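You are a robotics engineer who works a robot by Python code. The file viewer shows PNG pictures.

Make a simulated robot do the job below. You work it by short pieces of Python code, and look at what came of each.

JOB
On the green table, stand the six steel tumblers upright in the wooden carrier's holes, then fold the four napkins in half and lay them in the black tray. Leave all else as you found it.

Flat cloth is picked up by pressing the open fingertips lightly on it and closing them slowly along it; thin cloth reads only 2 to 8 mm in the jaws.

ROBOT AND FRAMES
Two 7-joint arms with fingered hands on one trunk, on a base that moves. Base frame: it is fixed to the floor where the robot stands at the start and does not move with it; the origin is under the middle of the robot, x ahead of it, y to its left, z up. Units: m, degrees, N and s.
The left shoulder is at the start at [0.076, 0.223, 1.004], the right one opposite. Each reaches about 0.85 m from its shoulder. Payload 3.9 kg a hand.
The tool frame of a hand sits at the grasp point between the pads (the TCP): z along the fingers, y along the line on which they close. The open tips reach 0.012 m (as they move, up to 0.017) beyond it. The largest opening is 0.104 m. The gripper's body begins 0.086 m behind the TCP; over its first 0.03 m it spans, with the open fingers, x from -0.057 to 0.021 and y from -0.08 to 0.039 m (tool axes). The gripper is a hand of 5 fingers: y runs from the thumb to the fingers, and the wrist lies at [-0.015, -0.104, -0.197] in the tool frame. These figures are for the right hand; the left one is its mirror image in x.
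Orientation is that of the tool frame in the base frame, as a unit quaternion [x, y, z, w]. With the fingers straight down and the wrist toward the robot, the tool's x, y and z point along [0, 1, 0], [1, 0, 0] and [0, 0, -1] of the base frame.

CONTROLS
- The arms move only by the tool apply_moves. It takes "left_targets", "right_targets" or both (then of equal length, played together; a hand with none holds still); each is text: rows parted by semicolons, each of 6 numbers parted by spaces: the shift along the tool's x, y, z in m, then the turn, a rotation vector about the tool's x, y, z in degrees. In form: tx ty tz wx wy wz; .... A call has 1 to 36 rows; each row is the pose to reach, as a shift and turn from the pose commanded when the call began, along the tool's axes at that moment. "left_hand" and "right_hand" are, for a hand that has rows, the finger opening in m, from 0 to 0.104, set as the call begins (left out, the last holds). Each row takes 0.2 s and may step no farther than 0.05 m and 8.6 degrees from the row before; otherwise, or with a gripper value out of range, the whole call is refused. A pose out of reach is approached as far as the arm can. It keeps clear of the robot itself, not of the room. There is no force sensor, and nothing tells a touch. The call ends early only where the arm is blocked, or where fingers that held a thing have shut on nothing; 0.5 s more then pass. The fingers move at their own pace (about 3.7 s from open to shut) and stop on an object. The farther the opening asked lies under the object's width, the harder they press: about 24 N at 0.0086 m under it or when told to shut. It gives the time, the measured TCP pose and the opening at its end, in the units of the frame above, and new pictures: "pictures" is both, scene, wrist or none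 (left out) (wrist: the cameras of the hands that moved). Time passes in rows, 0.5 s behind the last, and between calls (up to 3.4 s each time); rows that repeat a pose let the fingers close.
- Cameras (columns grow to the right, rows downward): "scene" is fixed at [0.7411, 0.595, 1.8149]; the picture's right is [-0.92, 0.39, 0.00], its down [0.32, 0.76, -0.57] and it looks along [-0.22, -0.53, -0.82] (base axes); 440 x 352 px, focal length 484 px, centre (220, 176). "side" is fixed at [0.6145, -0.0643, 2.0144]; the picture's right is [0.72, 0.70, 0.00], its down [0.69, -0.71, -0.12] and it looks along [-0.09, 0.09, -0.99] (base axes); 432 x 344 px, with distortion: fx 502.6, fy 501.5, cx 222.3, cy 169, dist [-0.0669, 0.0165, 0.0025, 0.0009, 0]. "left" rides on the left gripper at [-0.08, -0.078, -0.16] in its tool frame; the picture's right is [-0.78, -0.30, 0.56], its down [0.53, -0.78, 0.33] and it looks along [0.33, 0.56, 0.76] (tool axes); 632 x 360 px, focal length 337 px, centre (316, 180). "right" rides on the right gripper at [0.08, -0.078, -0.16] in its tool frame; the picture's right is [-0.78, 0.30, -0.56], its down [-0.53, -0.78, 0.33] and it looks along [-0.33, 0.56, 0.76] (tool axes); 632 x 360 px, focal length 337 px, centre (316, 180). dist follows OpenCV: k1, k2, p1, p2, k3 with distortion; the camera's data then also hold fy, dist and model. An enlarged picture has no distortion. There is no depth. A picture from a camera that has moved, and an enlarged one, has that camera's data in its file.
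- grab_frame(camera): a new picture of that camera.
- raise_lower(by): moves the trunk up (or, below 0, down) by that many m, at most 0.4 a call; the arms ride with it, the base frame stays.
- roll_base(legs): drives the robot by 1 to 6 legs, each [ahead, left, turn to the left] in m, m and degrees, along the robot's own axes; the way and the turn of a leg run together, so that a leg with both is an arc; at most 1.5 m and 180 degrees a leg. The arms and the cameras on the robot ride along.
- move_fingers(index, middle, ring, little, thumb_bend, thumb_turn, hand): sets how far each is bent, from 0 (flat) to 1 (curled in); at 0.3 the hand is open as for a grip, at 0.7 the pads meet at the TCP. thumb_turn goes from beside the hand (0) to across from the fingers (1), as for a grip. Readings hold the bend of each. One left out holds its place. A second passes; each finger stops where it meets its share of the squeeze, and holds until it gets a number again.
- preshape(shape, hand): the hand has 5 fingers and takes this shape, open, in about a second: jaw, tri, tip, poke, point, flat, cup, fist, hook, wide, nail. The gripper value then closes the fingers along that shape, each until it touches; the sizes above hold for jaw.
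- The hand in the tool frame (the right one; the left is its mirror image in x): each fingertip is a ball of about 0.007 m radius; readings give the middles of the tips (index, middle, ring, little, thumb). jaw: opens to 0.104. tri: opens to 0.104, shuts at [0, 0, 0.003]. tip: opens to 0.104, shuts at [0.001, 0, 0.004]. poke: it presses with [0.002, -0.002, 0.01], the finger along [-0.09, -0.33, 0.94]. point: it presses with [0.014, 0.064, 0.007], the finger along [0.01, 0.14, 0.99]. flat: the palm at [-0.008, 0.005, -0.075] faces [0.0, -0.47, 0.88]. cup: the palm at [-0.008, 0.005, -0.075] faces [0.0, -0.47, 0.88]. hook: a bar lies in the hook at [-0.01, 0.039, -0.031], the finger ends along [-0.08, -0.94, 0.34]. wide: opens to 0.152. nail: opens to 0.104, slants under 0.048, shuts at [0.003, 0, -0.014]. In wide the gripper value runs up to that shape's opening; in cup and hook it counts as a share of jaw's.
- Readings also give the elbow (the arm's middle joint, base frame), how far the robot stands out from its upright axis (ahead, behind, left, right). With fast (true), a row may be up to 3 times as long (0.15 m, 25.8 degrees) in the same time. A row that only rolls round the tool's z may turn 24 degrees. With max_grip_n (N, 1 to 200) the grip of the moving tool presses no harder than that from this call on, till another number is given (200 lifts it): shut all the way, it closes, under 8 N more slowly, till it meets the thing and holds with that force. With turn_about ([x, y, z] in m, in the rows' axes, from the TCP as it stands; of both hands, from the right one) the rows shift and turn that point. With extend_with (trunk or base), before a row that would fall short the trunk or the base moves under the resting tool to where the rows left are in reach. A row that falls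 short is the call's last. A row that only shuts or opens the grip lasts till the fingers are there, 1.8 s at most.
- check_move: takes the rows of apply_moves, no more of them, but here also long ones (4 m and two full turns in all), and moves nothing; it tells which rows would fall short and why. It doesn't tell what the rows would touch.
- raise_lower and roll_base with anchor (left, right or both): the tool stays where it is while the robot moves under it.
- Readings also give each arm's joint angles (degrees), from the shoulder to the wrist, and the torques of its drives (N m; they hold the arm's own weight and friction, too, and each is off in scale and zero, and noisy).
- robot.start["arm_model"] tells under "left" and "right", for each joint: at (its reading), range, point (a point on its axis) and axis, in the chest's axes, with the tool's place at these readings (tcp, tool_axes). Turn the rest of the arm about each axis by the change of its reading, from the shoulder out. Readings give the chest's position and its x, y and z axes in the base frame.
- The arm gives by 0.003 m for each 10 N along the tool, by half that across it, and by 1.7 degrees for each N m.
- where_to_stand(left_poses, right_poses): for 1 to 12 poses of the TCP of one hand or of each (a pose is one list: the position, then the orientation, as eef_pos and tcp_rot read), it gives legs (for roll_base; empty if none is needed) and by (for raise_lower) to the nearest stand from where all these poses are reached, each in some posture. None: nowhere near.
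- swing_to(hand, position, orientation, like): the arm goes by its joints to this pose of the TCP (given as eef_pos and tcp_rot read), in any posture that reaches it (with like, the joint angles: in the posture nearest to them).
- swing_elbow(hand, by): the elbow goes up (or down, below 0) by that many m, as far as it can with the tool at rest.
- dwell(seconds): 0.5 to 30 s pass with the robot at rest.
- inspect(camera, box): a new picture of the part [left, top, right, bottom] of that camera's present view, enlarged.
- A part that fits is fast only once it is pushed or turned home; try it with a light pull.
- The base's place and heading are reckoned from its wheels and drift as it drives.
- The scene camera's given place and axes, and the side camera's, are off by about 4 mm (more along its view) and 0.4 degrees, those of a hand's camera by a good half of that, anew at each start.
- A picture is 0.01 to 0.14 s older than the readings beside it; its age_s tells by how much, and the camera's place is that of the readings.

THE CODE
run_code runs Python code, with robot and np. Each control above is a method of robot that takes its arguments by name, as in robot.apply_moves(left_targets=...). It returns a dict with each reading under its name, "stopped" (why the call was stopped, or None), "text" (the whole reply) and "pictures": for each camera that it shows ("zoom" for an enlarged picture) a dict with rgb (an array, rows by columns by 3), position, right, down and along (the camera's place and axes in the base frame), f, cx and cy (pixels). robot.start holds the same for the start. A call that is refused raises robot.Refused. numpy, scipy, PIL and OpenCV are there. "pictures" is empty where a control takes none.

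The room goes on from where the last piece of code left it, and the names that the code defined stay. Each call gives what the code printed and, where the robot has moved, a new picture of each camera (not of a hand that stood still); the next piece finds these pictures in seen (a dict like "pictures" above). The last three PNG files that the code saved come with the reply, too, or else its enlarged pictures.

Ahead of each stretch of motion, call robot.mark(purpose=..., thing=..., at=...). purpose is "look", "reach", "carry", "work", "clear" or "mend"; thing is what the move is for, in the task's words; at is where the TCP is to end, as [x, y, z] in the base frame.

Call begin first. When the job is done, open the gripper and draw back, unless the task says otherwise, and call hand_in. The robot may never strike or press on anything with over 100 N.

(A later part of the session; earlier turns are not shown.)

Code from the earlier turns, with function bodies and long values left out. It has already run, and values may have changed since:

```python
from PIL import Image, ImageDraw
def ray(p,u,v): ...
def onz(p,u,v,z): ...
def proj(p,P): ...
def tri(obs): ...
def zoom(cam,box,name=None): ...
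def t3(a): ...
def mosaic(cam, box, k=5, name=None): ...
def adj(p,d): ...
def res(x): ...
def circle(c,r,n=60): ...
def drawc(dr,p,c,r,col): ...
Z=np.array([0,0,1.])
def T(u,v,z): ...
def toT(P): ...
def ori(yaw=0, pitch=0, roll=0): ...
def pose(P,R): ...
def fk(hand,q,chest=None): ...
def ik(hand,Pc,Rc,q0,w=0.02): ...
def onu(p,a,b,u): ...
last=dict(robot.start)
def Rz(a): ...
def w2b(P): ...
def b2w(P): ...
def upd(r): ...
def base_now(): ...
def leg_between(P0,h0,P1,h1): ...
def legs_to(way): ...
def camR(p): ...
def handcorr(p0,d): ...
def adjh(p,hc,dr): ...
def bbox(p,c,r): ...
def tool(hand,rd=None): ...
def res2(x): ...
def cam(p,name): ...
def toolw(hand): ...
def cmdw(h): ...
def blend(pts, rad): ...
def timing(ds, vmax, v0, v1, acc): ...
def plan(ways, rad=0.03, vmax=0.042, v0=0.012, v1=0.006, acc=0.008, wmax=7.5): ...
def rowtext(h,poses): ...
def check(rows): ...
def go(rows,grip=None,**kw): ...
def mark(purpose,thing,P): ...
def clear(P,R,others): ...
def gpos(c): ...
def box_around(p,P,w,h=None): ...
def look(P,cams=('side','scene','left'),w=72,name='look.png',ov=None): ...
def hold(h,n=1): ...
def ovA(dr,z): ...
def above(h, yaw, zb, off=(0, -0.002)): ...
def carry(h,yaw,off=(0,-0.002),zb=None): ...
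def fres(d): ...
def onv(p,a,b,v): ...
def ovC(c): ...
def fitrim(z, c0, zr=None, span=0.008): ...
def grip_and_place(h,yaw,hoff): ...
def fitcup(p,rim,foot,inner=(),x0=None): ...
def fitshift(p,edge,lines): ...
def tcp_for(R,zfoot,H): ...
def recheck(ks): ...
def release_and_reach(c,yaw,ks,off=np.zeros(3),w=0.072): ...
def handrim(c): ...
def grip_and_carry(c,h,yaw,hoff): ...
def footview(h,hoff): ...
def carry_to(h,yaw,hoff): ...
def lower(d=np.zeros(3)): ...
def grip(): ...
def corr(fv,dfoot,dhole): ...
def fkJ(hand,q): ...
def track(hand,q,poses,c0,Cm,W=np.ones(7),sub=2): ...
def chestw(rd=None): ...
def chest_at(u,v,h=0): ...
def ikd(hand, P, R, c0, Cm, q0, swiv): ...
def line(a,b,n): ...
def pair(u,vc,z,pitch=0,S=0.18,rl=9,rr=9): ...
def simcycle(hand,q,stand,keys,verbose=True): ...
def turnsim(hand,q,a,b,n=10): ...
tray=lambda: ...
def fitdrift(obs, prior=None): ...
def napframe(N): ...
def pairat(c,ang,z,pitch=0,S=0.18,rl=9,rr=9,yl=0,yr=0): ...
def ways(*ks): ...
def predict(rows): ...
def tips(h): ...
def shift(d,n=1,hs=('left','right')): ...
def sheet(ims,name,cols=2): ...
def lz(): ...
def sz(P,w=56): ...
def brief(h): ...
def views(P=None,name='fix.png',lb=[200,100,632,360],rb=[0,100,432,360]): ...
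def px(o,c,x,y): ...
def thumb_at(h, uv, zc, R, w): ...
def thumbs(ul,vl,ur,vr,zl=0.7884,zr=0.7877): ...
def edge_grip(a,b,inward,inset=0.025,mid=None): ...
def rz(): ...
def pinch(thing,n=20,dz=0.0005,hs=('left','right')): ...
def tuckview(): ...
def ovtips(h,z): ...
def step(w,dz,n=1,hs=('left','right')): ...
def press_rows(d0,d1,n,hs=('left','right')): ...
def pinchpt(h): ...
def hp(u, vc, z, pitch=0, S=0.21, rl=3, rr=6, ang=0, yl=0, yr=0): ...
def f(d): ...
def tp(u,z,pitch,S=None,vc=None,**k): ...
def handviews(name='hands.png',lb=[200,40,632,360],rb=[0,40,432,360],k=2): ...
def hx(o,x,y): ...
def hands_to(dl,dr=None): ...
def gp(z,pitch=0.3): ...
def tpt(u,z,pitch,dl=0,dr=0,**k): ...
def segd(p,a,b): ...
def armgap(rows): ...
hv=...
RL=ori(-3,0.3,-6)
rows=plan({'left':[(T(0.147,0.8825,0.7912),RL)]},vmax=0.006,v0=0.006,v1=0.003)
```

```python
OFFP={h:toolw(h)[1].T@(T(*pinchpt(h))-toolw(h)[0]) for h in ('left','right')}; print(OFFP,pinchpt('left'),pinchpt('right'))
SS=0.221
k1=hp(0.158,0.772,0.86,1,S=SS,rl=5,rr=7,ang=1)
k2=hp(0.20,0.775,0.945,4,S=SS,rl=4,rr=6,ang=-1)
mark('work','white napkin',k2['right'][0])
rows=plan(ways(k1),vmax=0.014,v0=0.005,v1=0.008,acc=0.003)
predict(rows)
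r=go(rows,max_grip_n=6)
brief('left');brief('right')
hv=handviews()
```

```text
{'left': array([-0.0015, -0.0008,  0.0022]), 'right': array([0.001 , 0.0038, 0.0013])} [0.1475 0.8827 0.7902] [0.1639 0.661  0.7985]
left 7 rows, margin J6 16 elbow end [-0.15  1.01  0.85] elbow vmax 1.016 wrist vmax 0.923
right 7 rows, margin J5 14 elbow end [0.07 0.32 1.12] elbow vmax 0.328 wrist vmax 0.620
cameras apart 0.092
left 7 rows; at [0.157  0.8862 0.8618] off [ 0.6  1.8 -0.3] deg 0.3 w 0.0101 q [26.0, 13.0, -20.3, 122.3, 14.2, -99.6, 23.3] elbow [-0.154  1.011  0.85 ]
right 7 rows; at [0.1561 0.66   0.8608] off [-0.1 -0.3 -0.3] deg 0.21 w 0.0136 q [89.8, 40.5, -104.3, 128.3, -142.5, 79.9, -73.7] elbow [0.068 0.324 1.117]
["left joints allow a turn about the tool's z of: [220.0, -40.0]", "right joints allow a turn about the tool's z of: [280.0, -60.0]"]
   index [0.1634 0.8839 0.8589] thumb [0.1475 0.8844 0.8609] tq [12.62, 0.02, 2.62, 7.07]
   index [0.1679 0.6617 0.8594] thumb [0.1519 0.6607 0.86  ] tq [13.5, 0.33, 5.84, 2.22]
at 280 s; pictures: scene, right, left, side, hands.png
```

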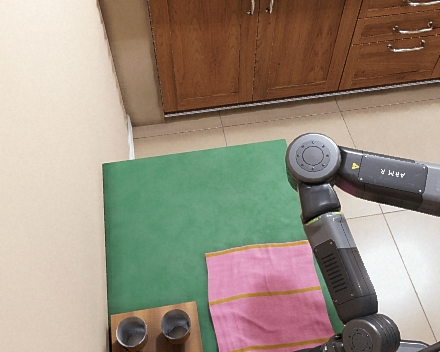

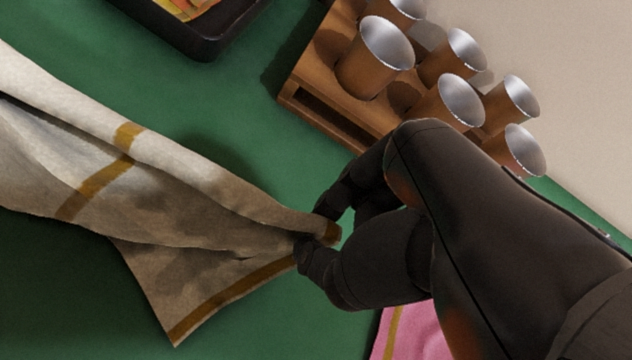

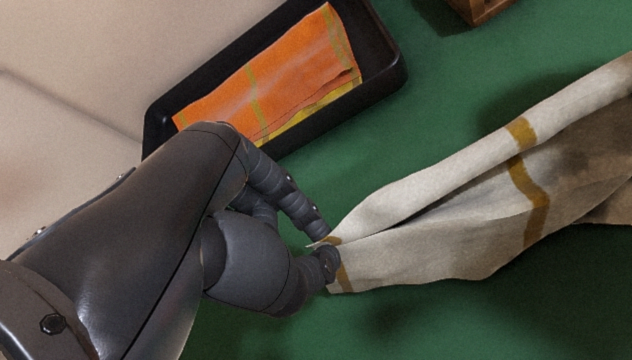

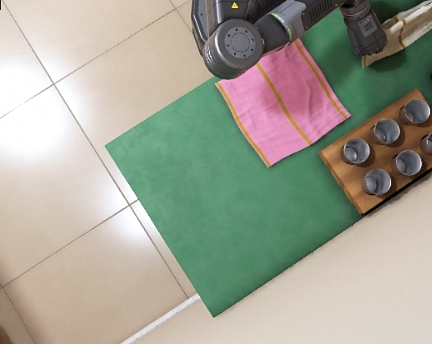

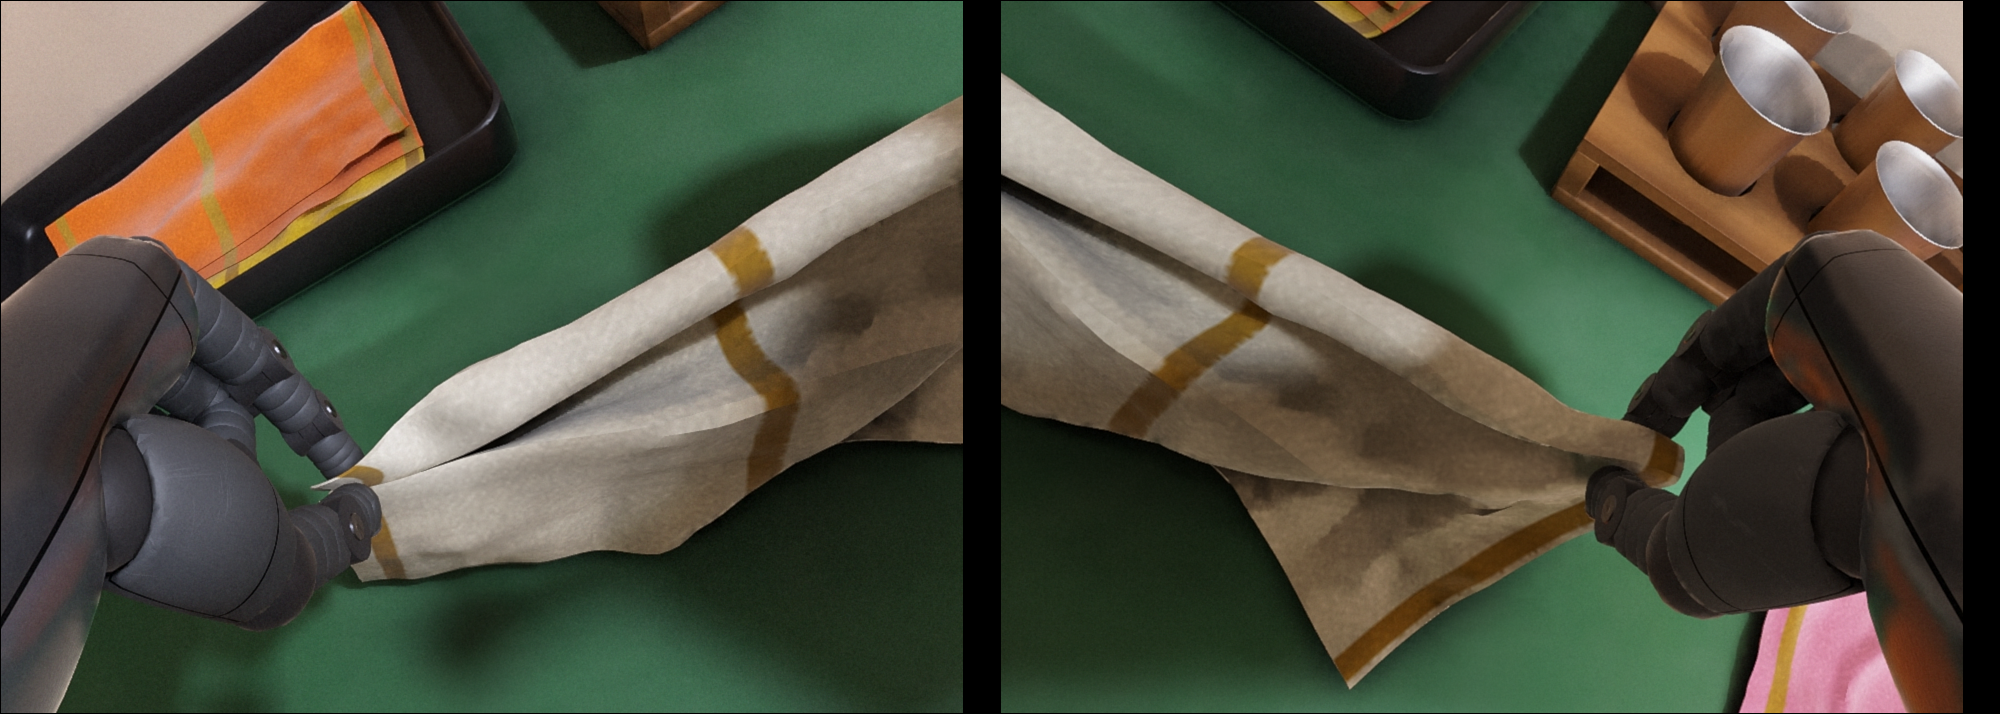

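```python
k2=hp(0.19,0.78,0.93,4,S=SS,rl=4,rr=6,ang=-1)
k3=hp(0.295,0.885,0.975,10,S=SS,ang=-2)
k4=tp(0.44,0.95,19); k5=tp(0.456,0.935,21)
rows=plan(ways(k2,k3,k4,k5),rad=0.05,vmax=0.028,v0=0.01,v1=0.005,acc=0.004)
predict(rows); ck=check(rows); print(ck)
if ck.startswith('every'):
    mark('carry','white napkin',k5['right'][0])
    r=go(rows,max_grip_n=6)
    brief('left');brief('right')
    hv=handviews()
```

```text
left 19 rows, margin J6 12 elbow end [0.   1.03 1.02] elbow vmax 1.048 wrist vmax 1.085
right 19 rows, margin J4 16 elbow end [0.1  0.56 1.12] elbow vmax 0.560 wrist vmax 0.801
cameras apart 0.082
every row is in reach
left 19 rows; at [0.4616 1.0527 0.9383] off [0.7 0.4 1. ] deg 0.28 w 0.0101 q [67.2, 11.9, -10.1, 44.9, 31.4, -51.3, -15.3] elbow [0.003 1.03  1.014]
right 19 rows; at [0.4472 0.8286 0.9341] off [ 0.  -0.1 -0.7] deg 0.06 w 0.0136 q [91.9, -1.0, -100.3, 49.5, -142.5, 55.7, -94.5] elbow [0.102 0.555 1.126]
["left joints allow a turn about the tool's z of: [20.0, -70.0]", "right joints allow a turn about the tool's z of: [30.0, -40.0]"]
   index [0.4684 1.0501 0.9377] thumb [0.4528 1.0515 0.9341] tq [24.76, 0.11, 1.39, 8.58]
   index [0.4589 0.8294 0.9368] thumb [0.4436 0.8295 0.9319] tq [20.4, -0.33, 4.44, -0.05]
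at 286 s; pictures: scene, right, left, side, hands.png
```

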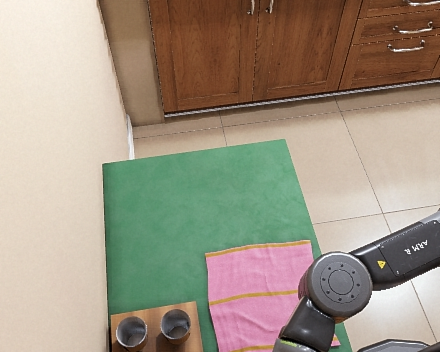

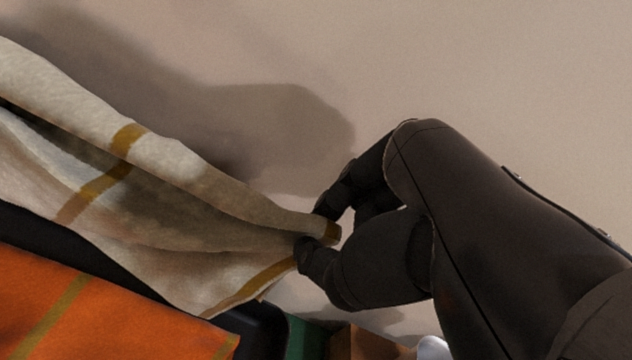

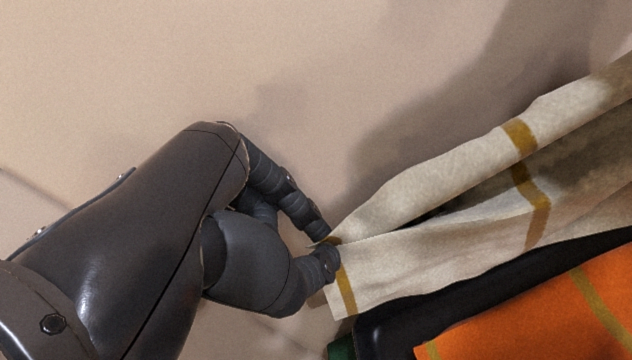

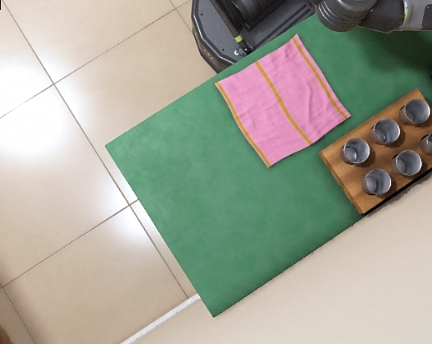

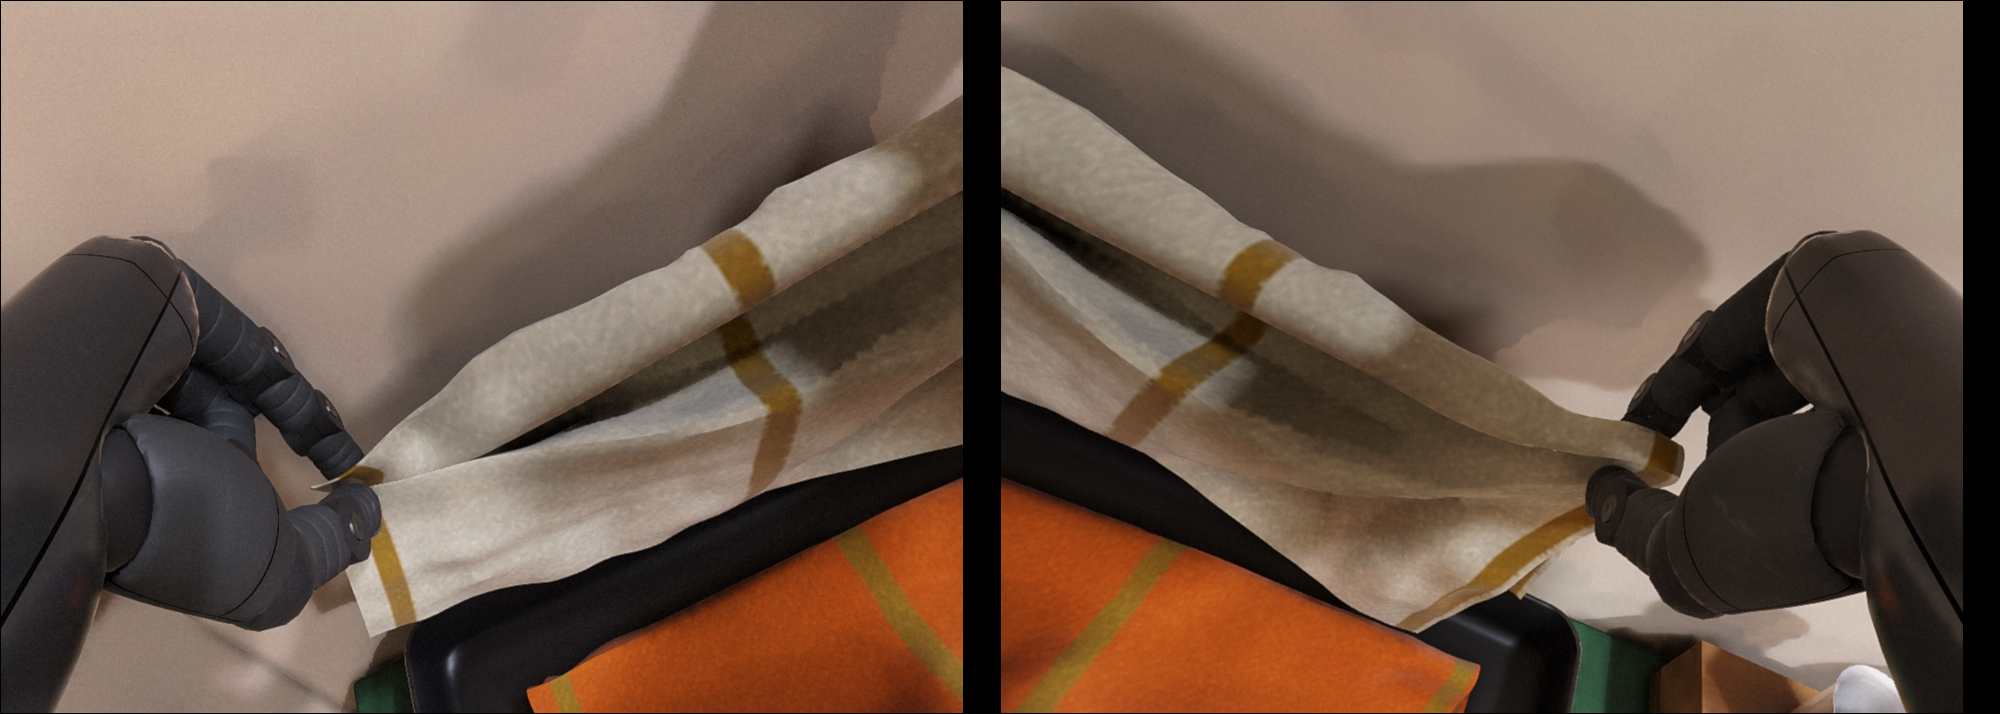

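```python
def hpt(u,vc,z,pitch,dl=0,dr=0,**k):
    o=hp(u,vc,z,pitch,S=SS,**k); return {'left':(o['left'][0]+dl*Z,o['left'][1]),'right':(o['right'][0]+dr*Z,o['right'][1])}
print('near mid',*[toT(x) if i==0 else x for i,x in enumerate(tri([hx(hv,757,492),hx(hv,1122,440)]))])
for z in (0.82,0.835,0.85,0.865): print(z,np.round(toT(onz(*hx(hv,370,637),z)),3),np.round(toT(onz(*hx(hv,1415,632),z)),3),np.round(toT(onz(*hx(hv,1522,598),z)),3))
back=[tp(0.42,0.96,17),hpt(0.28,0.86,0.96,9,ang=-2),hpt(0.15,0.76,0.915,4,-0.012,0.008,ang=-1),hpt(0.155,0.755,0.893,3,-0.016,0.012,ang=-1)]
lay=[hpt(0.185,0.755,0.868,2,-0.014,0.012,ang=-1),hpt(0.22,0.755,0.835,1,-0.008,0.008,ang=-1),hpt(0.25,0.755,0.803,0,ang=-1)]
rows=plan(ways(*back,*lay),rad=0.03,vmax=0.024,v0=0.01,v1=0.005,acc=0.004)
predict(rows); print(check(rows))
```

```text
near mid [0.4514 0.9574 0.8549] [0.001, 0.001]
0.82 [0.496 1.117 0.82 ] [0.446 0.848 0.82 ] [0.475 0.81  0.82 ]
0.835 [0.486 1.109 0.835] [0.438 0.851 0.835] [0.465 0.816 0.835]
0.85 [0.475 1.101 0.85 ] [0.43  0.854 0.85 ] [0.456 0.821 0.85 ]
0.865 [0.465 1.093 0.865] [0.422 0.858 0.865] [0.446 0.827 0.865]
left 26 rows, margin J6 10 elbow end [-0.11  0.99  0.87] elbow vmax 1.046 wrist vmax 1.085
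right 26 rows, margin J4 10 elbow end [0.07 0.33 1.1 ] elbow vmax 0.551 wrist vmax 0.800
cameras apart 0.082
every row is in reach
at 286 s; pictures: scene, side
```

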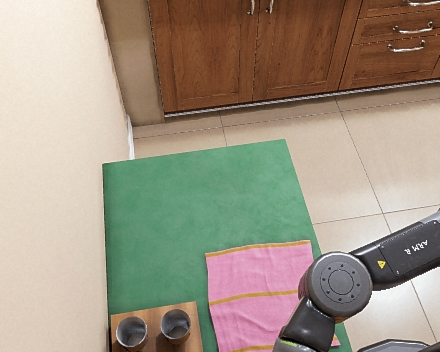

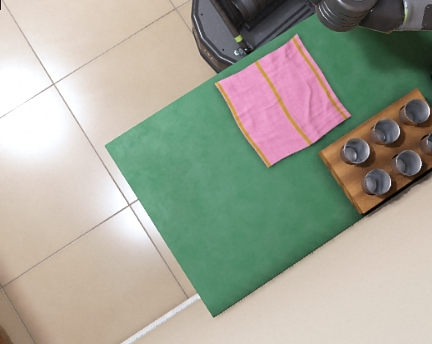

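```python
back=[tp(0.42,0.96,17),hpt(0.28,0.86,0.96,9,ang=-2),hpt(0.145,0.76,0.915,4,-0.012,0.008,ang=-1),hpt(0.148,0.755,0.893,3,-0.016,0.012,ang=-1)]
lay=[hpt(0.178,0.755,0.868,2,-0.014,0.012,ang=-1),hpt(0.213,0.755,0.835,1,-0.008,0.008,ang=-1),hpt(0.24,0.755,0.803,0,ang=-1)]
rows=plan(ways(*back,*lay[:2]),rad=0.025,vmax=0.022,v0=0.01,v1=0.008,acc=0.004)
predict(rows); ck=check(rows); print(ck)
if ck.startswith('every'):
    mark('mend','white napkin',lay[-1]['right'][0])
    r=go(rows,max_grip_n=6)
    brief('left');brief('right')
    hv=handviews()
    zs=cam(zoom('side',[352,0,432,100]),'side'); Image.fromarray(zs['rgb']).resize((zs['rgb'].shape[1]*2,zs['rgb'].shape[0]*2)).save('side.png')
```

```text
left 25 rows, margin J6 10 elbow end [-0.12  1.    0.86] elbow vmax 1.046 wrist vmax 1.085
right 25 rows, margin J4 8 elbow end [0.06 0.32 1.11] elbow vmax 0.551 wrist vmax 0.800
cameras apart 0.082
every row is in reach
left 25 rows; at [0.2162 0.8694 0.8282] off [ 1.   2.1 -0.9] deg 0.4 w 0.0101 q [31.7, 12.5, -26.8, 107.1, 13.6, -88.9, 23.3] elbow [-0.126  1.01   0.865]
right 25 rows; at [0.2075 0.6439 0.8435] off [ 0.4  0.3 -0.6] deg 0.31 w 0.0136 q [88.7, 41.4, -104.6, 118.8, -142.2, 73.8, -78.7] elbow [0.065 0.319 1.113]
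["left joints allow a turn about the tool's z of: [200.0, -70.0]", "right joints allow a turn about the tool's z of: [290.0, -60.0]"]
   index [0.2226 0.867  0.8252] thumb [0.2066 0.868  0.8272] tq [15.91, -0.22, 2.98, 7.29]
   index [0.2194 0.645  0.8421] thumb [0.2034 0.6447 0.8427] tq [13.68, -0.45, 6.05, 1.86]
at 292 s; pictures: scene, right, left, side, hands.png, side.png
```

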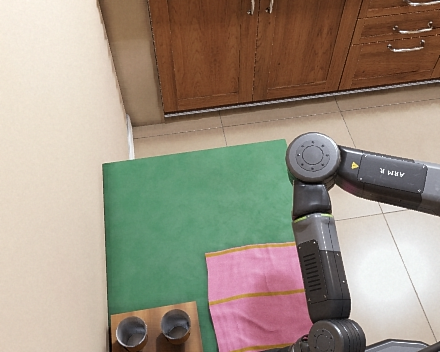

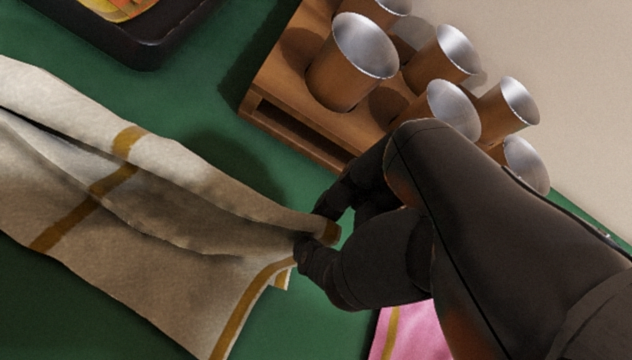

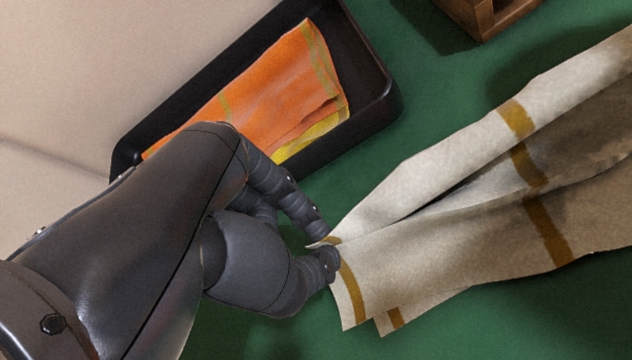

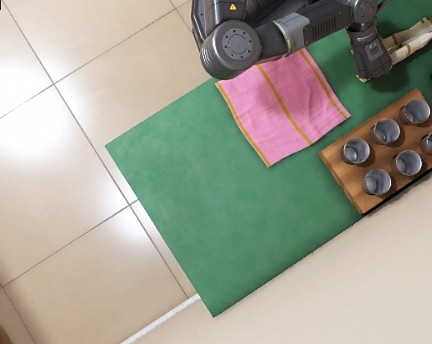

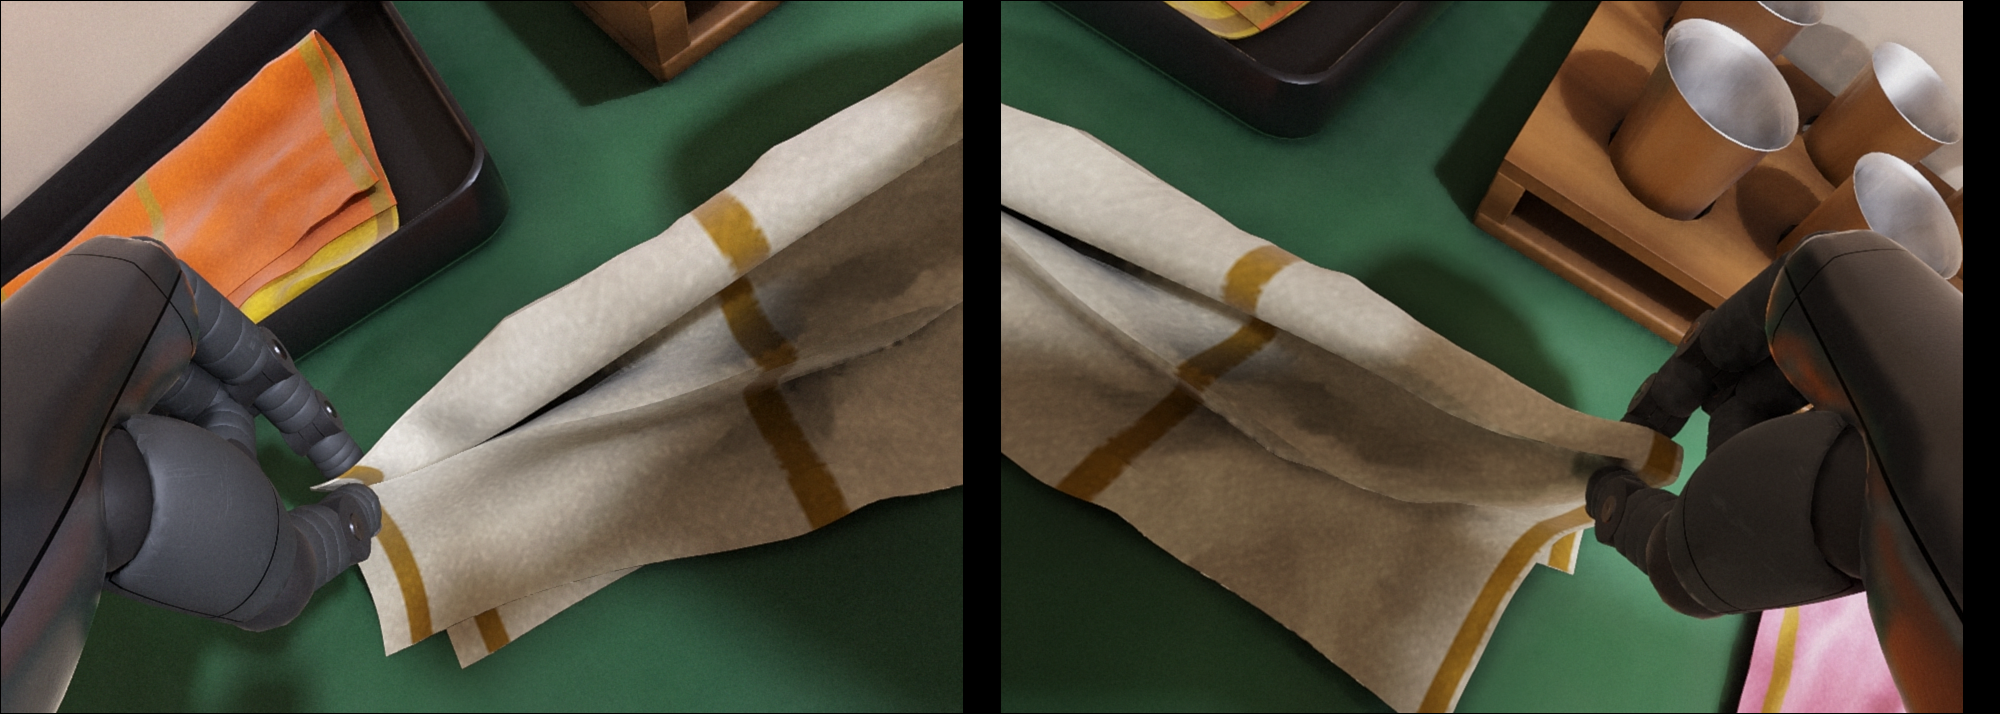

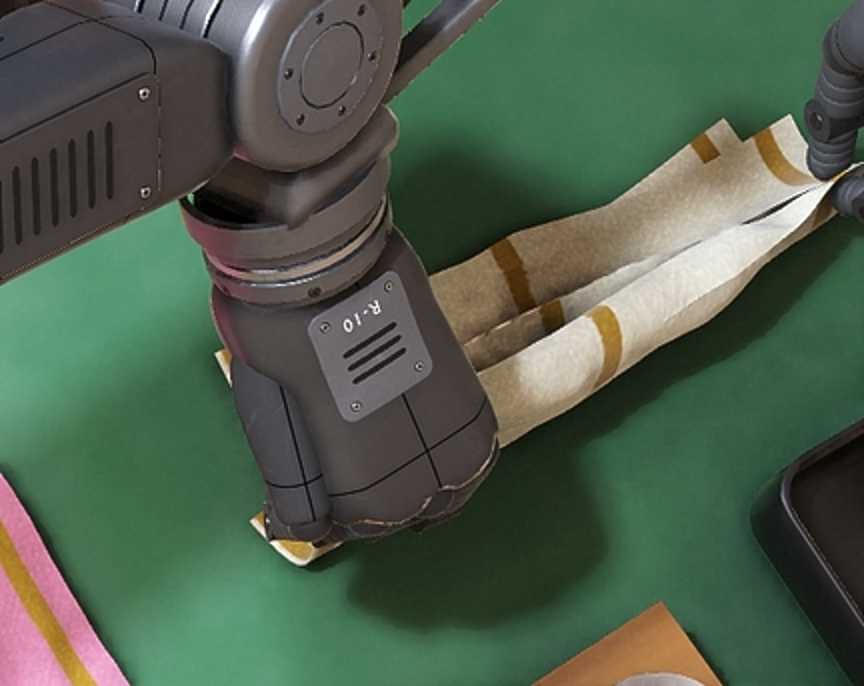

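```python
rows=plan(ways(lay[2]),vmax=0.012,v0=0.008,v1=0.005,acc=0.004)
r=go(rows,max_grip_n=6)
a1=hpt(0.244,0.755,0.812,0,ang=-1); a2=hpt(0.235,0.76,0.85,0,ang=-1); a3=hpt(0.195,0.765,0.865,0,ang=-1)
rows={h:line(cmdw(h),a1[h],5)+line(a1[h],a2[h],3)+line(a2[h],a3[h],3) for h in ('left','right')}
r=go(rows,{'left':0.034,'right':0.034},max_grip_n=6)
brief('left');brief('right')
hv=handviews()
zs=cam(zoom('side',[352,0,432,100]),'side'); Image.fromarray(zs['rgb']).resize((zs['rgb'].shape[1]*2,zs['rgb'].shape[0]*2)).save('side.png')
```

```text
left 5 rows; at [0.2425 0.869  0.8048] off [ 0.2  1.9 -0.3] deg 0.38 w 0.0101 q [35.0, 13.6, -30.3, 98.6, 15.9, -82.8, 25.0] elbow [-0.112  1.017  0.876]
right 5 rows; at [0.2347 0.6435 0.8037] off [ 0.4 -0.1 -0.5] deg 0.37 w 0.0136 q [84.9, 39.3, -105.9, 110.0, -144.3, 67.3, -80.7] elbow [0.068 0.329 1.095]
["left joints allow a turn about the tool's z of: [140.0, -80.0]", "right joints allow a turn about the tool's z of: [300.0, -50.0]"]
left 11 rows; at [0.1972 0.8793 0.8661] off [-0.2  2.2 -1. ] deg 0.38 w 0.0301 q [35.1, 16.4, -27.2, 113.1, 19.1, -96.1, 26.8] elbow [-0.115  1.032  0.88 ]
right 11 rows; at [0.1896 0.6539 0.8659] off [ 0.5  0.3 -0.3] deg 0.4 w 0.036 q [91.5, 40.3, -103.6, 122.2, -138.4, 77.4, -77.1] elbow [0.069 0.325 1.126]
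["left joints allow a turn about the tool's z of: [210.0, -40.0]", "right joints allow a turn about the tool's z of: [290.0, -60.0]"]
   index [0.2215 0.8779 0.8615] thumb [0.1724 0.8805 0.8627] tq [16.86, 0.01, 3.36, 6.79]
   index [0.215  0.6539 0.8618] thumb [0.1647 0.6545 0.8621] tq [13.38, -0.93, 6.04, 1.37]
at 296 s; pictures: scene, right, left, side, hands.png, side.png
```

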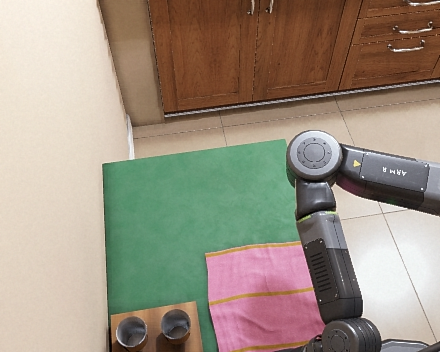

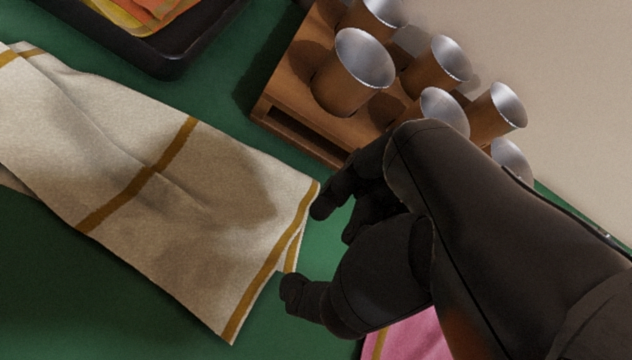

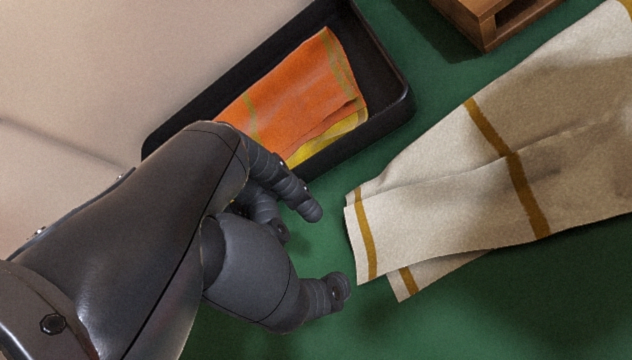

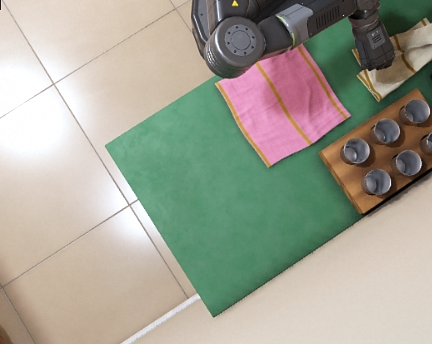

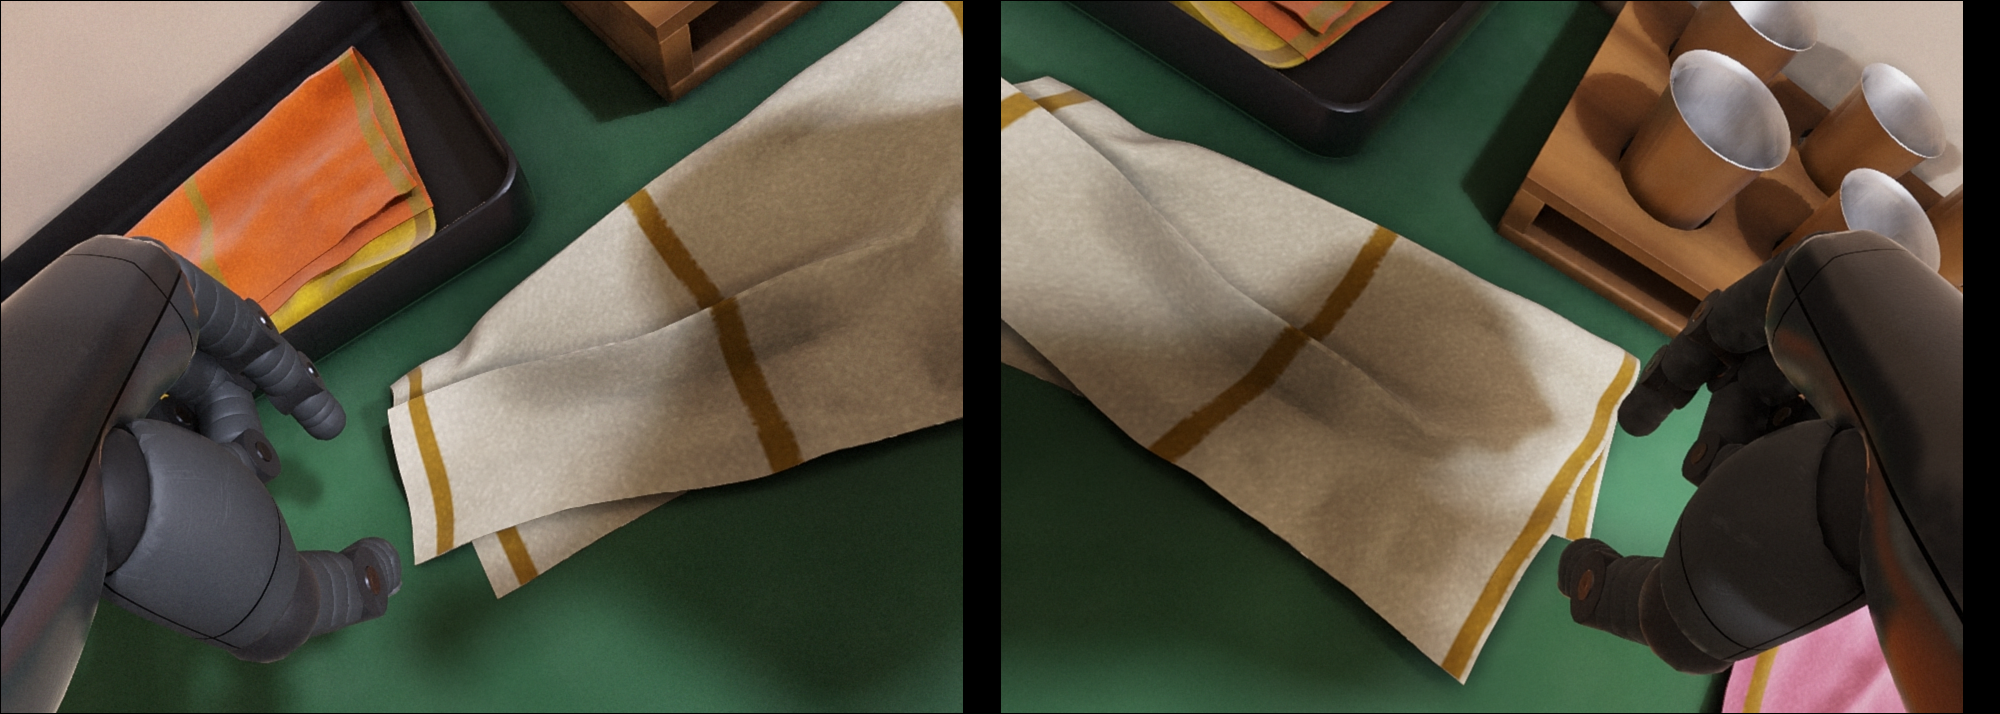

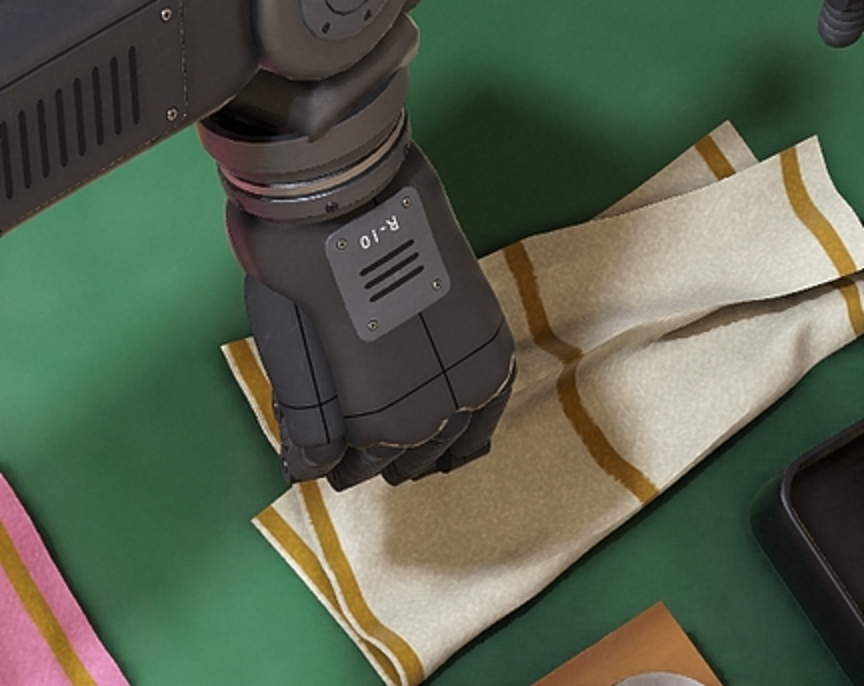

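```python
for n,p,z in [('NL',(415,565),.784),('l1',(410,505),.785),('l2',(397,455),.79),('nose',(388,408),.797),('lowL',(498,598),.783),('lowL2',(472,542),.783),('nL1',(520,524),.785),('nM',(787,467),.784),('NR',(1464,684),.783),('r1',(1500,610),.783),('r2',(1530,570),.783),('r3',(1552,532),.785),('r4',(1590,465),.79),('foldR',(1640,360),.79),('nR1',(1380,612),.783)]:
    print(n,np.round(toT(onz(*hx(hv,*p),z)),4))
for n,p in [('NL',(817,135)),('NR',(221,346)),('l1',(840,190)),('l2',(862,222))]: print('side',n,np.round(toT(onz(zs,p[0]/2,p[1]/2,.784)),4))
for n,a,b in [('NL',(415,565),(817,135)),('NR',(1464,684),(221,346))]:
    X,e=tri([hx(hv,*a),(zs,b[0]/2,b[1]/2)]); print(n,toT(X),e)
```

```text
NL [0.1925 0.898  0.784 ]
l1 [0.2141 0.8901 0.785 ]
l2 [0.2333 0.8851 0.79  ]
nose [0.2501 0.8784 0.797 ]
lowL [0.1687 0.8739 0.783 ]
lowL2 [0.1903 0.8739 0.783 ]
nL1 [0.1873 0.8542 0.785 ]
nM [0.1649 0.7722 0.784 ]
NR [0.135  0.6554 0.783 ]
r1 [0.1609 0.6531 0.783 ]
r2 [0.1779 0.6478 0.783 ]
r3 [0.1938 0.6455 0.785 ]
r4 [0.2237 0.6417 0.79  ]
foldR [0.2811 0.6359 0.79  ]
nR1 [0.1457 0.6911 0.783 ]
side NL [0.191  0.8996 0.784 ]
side NR [0.135  0.6586 0.784 ]
side l1 [0.2137 0.8939 0.784 ]
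side l2 [0.2287 0.8934 0.784 ]
NL [0.1914 0.8967 0.7882] [0.0002, 0.0002]
NR [0.1351 0.6568 0.7876] [0.0005, 0.0005]
at 296 s; pictures: none, as the robot has not moved
```

```python
def along(corner,yaw,s,inset,side):
    a=np.radians(yaw); d=np.array([np.cos(a),np.sin(a)]); n=np.array([-d[1],d[0]])*side
    return np.array(corner)+d*s+n*inset
cL=along((0.1915,0.8972),-14,0.033,0.0125,-1); cR=along((0.135,0.6568),-11,0.036,0.013,1); print(cL,cR)
RL=ori(-14,0.3,-6); RR=ori(-11,0.3,8)
def kk(z): return {'left':(T(cL[0]-0.0005,cL[1]-0.0015,z+0.002),RL),'right':(T(*cR,z),RR)}
rows=plan(ways(kk(0.835),kk(0.806)),rad=0.02,vmax=0.025,v0=0.012,v1=0.005)
predict(rows); ck=check(rows); print(ck)
if ck.startswith('every'):
    mark('mend','white napkin',kk(0.791)['right'][0])
    r=go(rows,{'left':0.030,'right':0.035},max_grip_n=6); brief('left');brief('right')
    hv=handviews(lb=[200,140,460,360],rb=[172,140,432,360])
    sheet([np.array(ovtips('left',hv['left'])),np.array(ovtips('right',hv['right']))],'film.png')
```

```text
[0.2205 0.8771] [0.1728 0.6627]
left 5 rows, margin J6 22 elbow end [-0.13  1.04  0.88] elbow vmax 1.042 wrist vmax 0.936
right 5 rows, margin J5 16 elbow end [0.08 0.35 1.08] elbow vmax 0.350 wrist vmax 0.641
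cameras apart 0.086
every row is in reach
left 5 rows; at [0.2198 0.8776 0.8073] off [ 0.3  2.  -0.7] deg 0.38 w 0.0273 q [32.5, 18.3, -26.4, 101.7, 29.6, -80.3, 12.0] elbow [-0.13   1.042  0.875]
right 5 rows; at [0.1735 0.6631 0.8058] off [ 0.7  0.2 -0.2] deg 0.29 w 0.0364 q [82.6, 35.4, -106.1, 119.9, -147.8, 82.6, -62.4] elbow [0.076 0.35  1.082]
["left joints allow a turn about the tool's z of: [180.0, -90.0]", "right joints allow a turn about the tool's z of: [280.0, -90.0]"]
   index [0.2411 0.8719 0.8024] thumb [0.1977 0.8833 0.804 ] tq [16.13, -0.04, 3.52, 7.87]
   index [0.1985 0.659  0.8016] thumb [0.149  0.668  0.8021] tq [14.01, -0.31, 5.76, 2.3]
at 298 s; pictures: scene, right, left, side, hands.png, film.png
```

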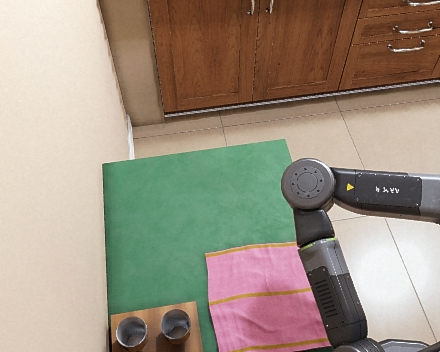

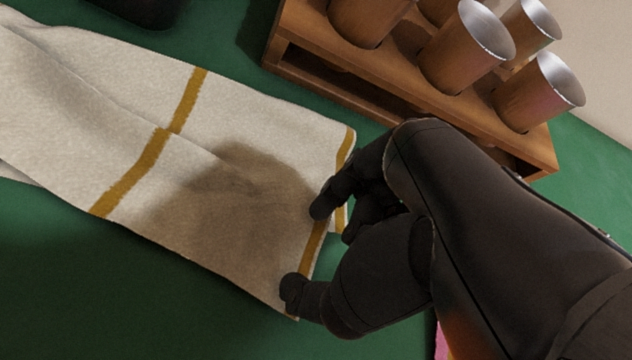

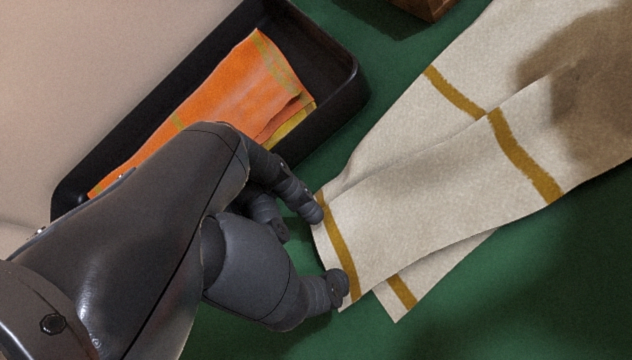

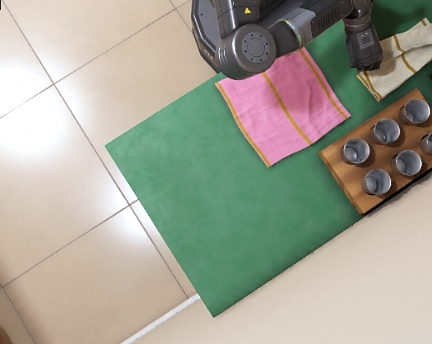

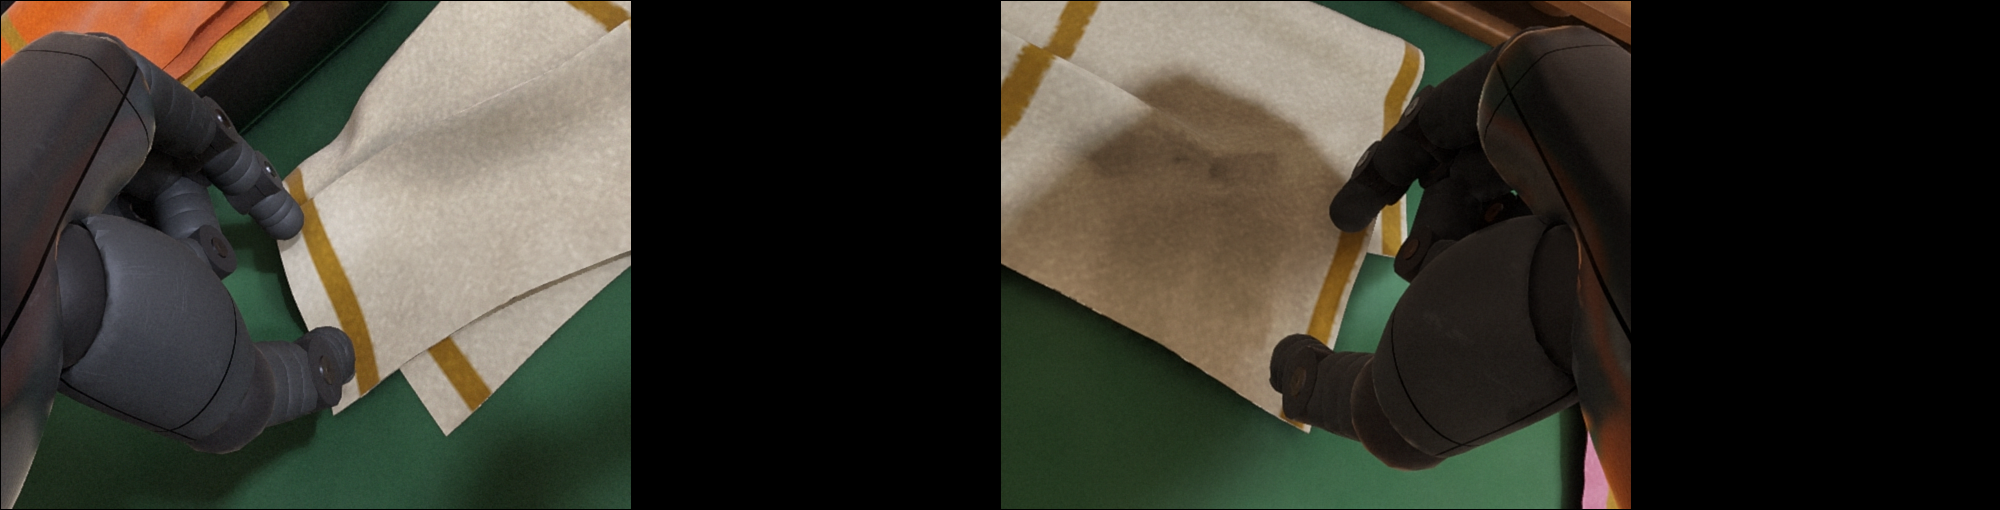

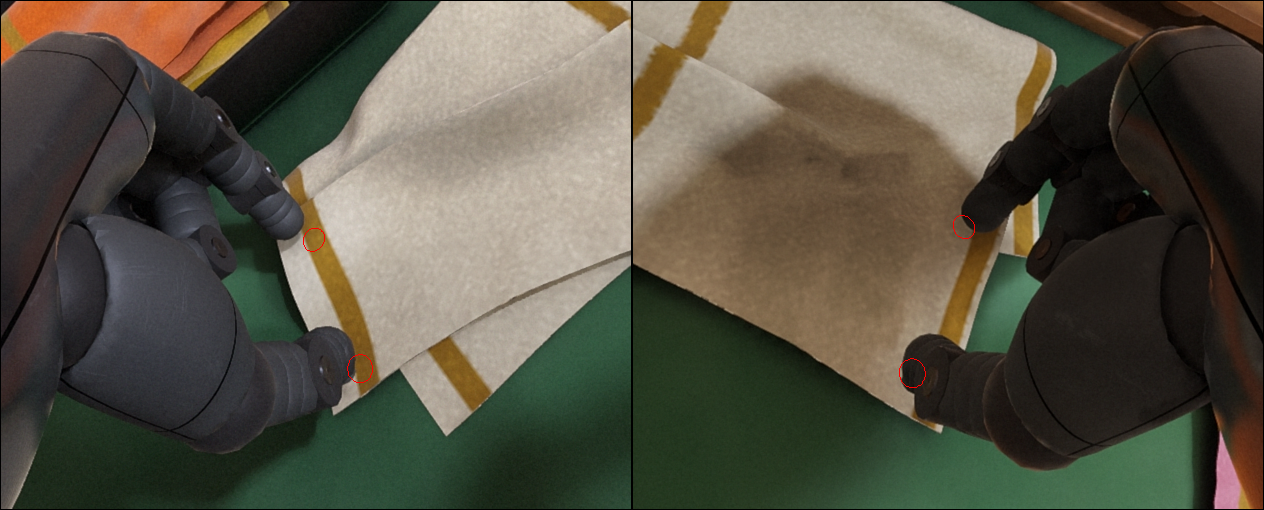

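```python
k={'left':(T(cL[0]+0.001,cL[1]-0.0025,0.7922),ori(-14,3.5,-6)),'right':(T(cR[0],cR[1],0.7912),ori(-11,1.2,8))}
rows=plan(ways(k),vmax=0.006,v0=0.006,v1=0.003)
r=go(rows); brief('left');brief('right')
tuckview()
```

```text
left 3 rows; at [0.2213 0.877  0.7945] off [0.4 2.4 2.3] deg 0.61 w 0.0273 q [29.5, 18.8, -26.2, 101.9, 28.2, -74.5, 11.0] elbow [-0.145  1.042  0.867]
right 3 rows; at [0.173  0.6624 0.7929] off [ 0.1 -0.3  1.7] deg 0.26 w 0.0367 q [81.0, 34.9, -107.3, 118.9, -150.6, 82.1, -61.4] elbow [0.074 0.351 1.074]
["left joints allow a turn about the tool's z of: [180.0, -100.0]", "right joints allow a turn about the tool's z of: [310.0, -100.0]"]
   index [0.2428 0.8711 0.7909] thumb [0.1994 0.8827 0.7898] tq [12.36, 0.34, 2.16, 6.06]
   index [0.1981 0.6584 0.7892] thumb [0.1486 0.6673 0.7888] tq [12.19, 0.03, 4.57, 2.56]
at 300 s; pictures: scene, right, left, side, film.png
```

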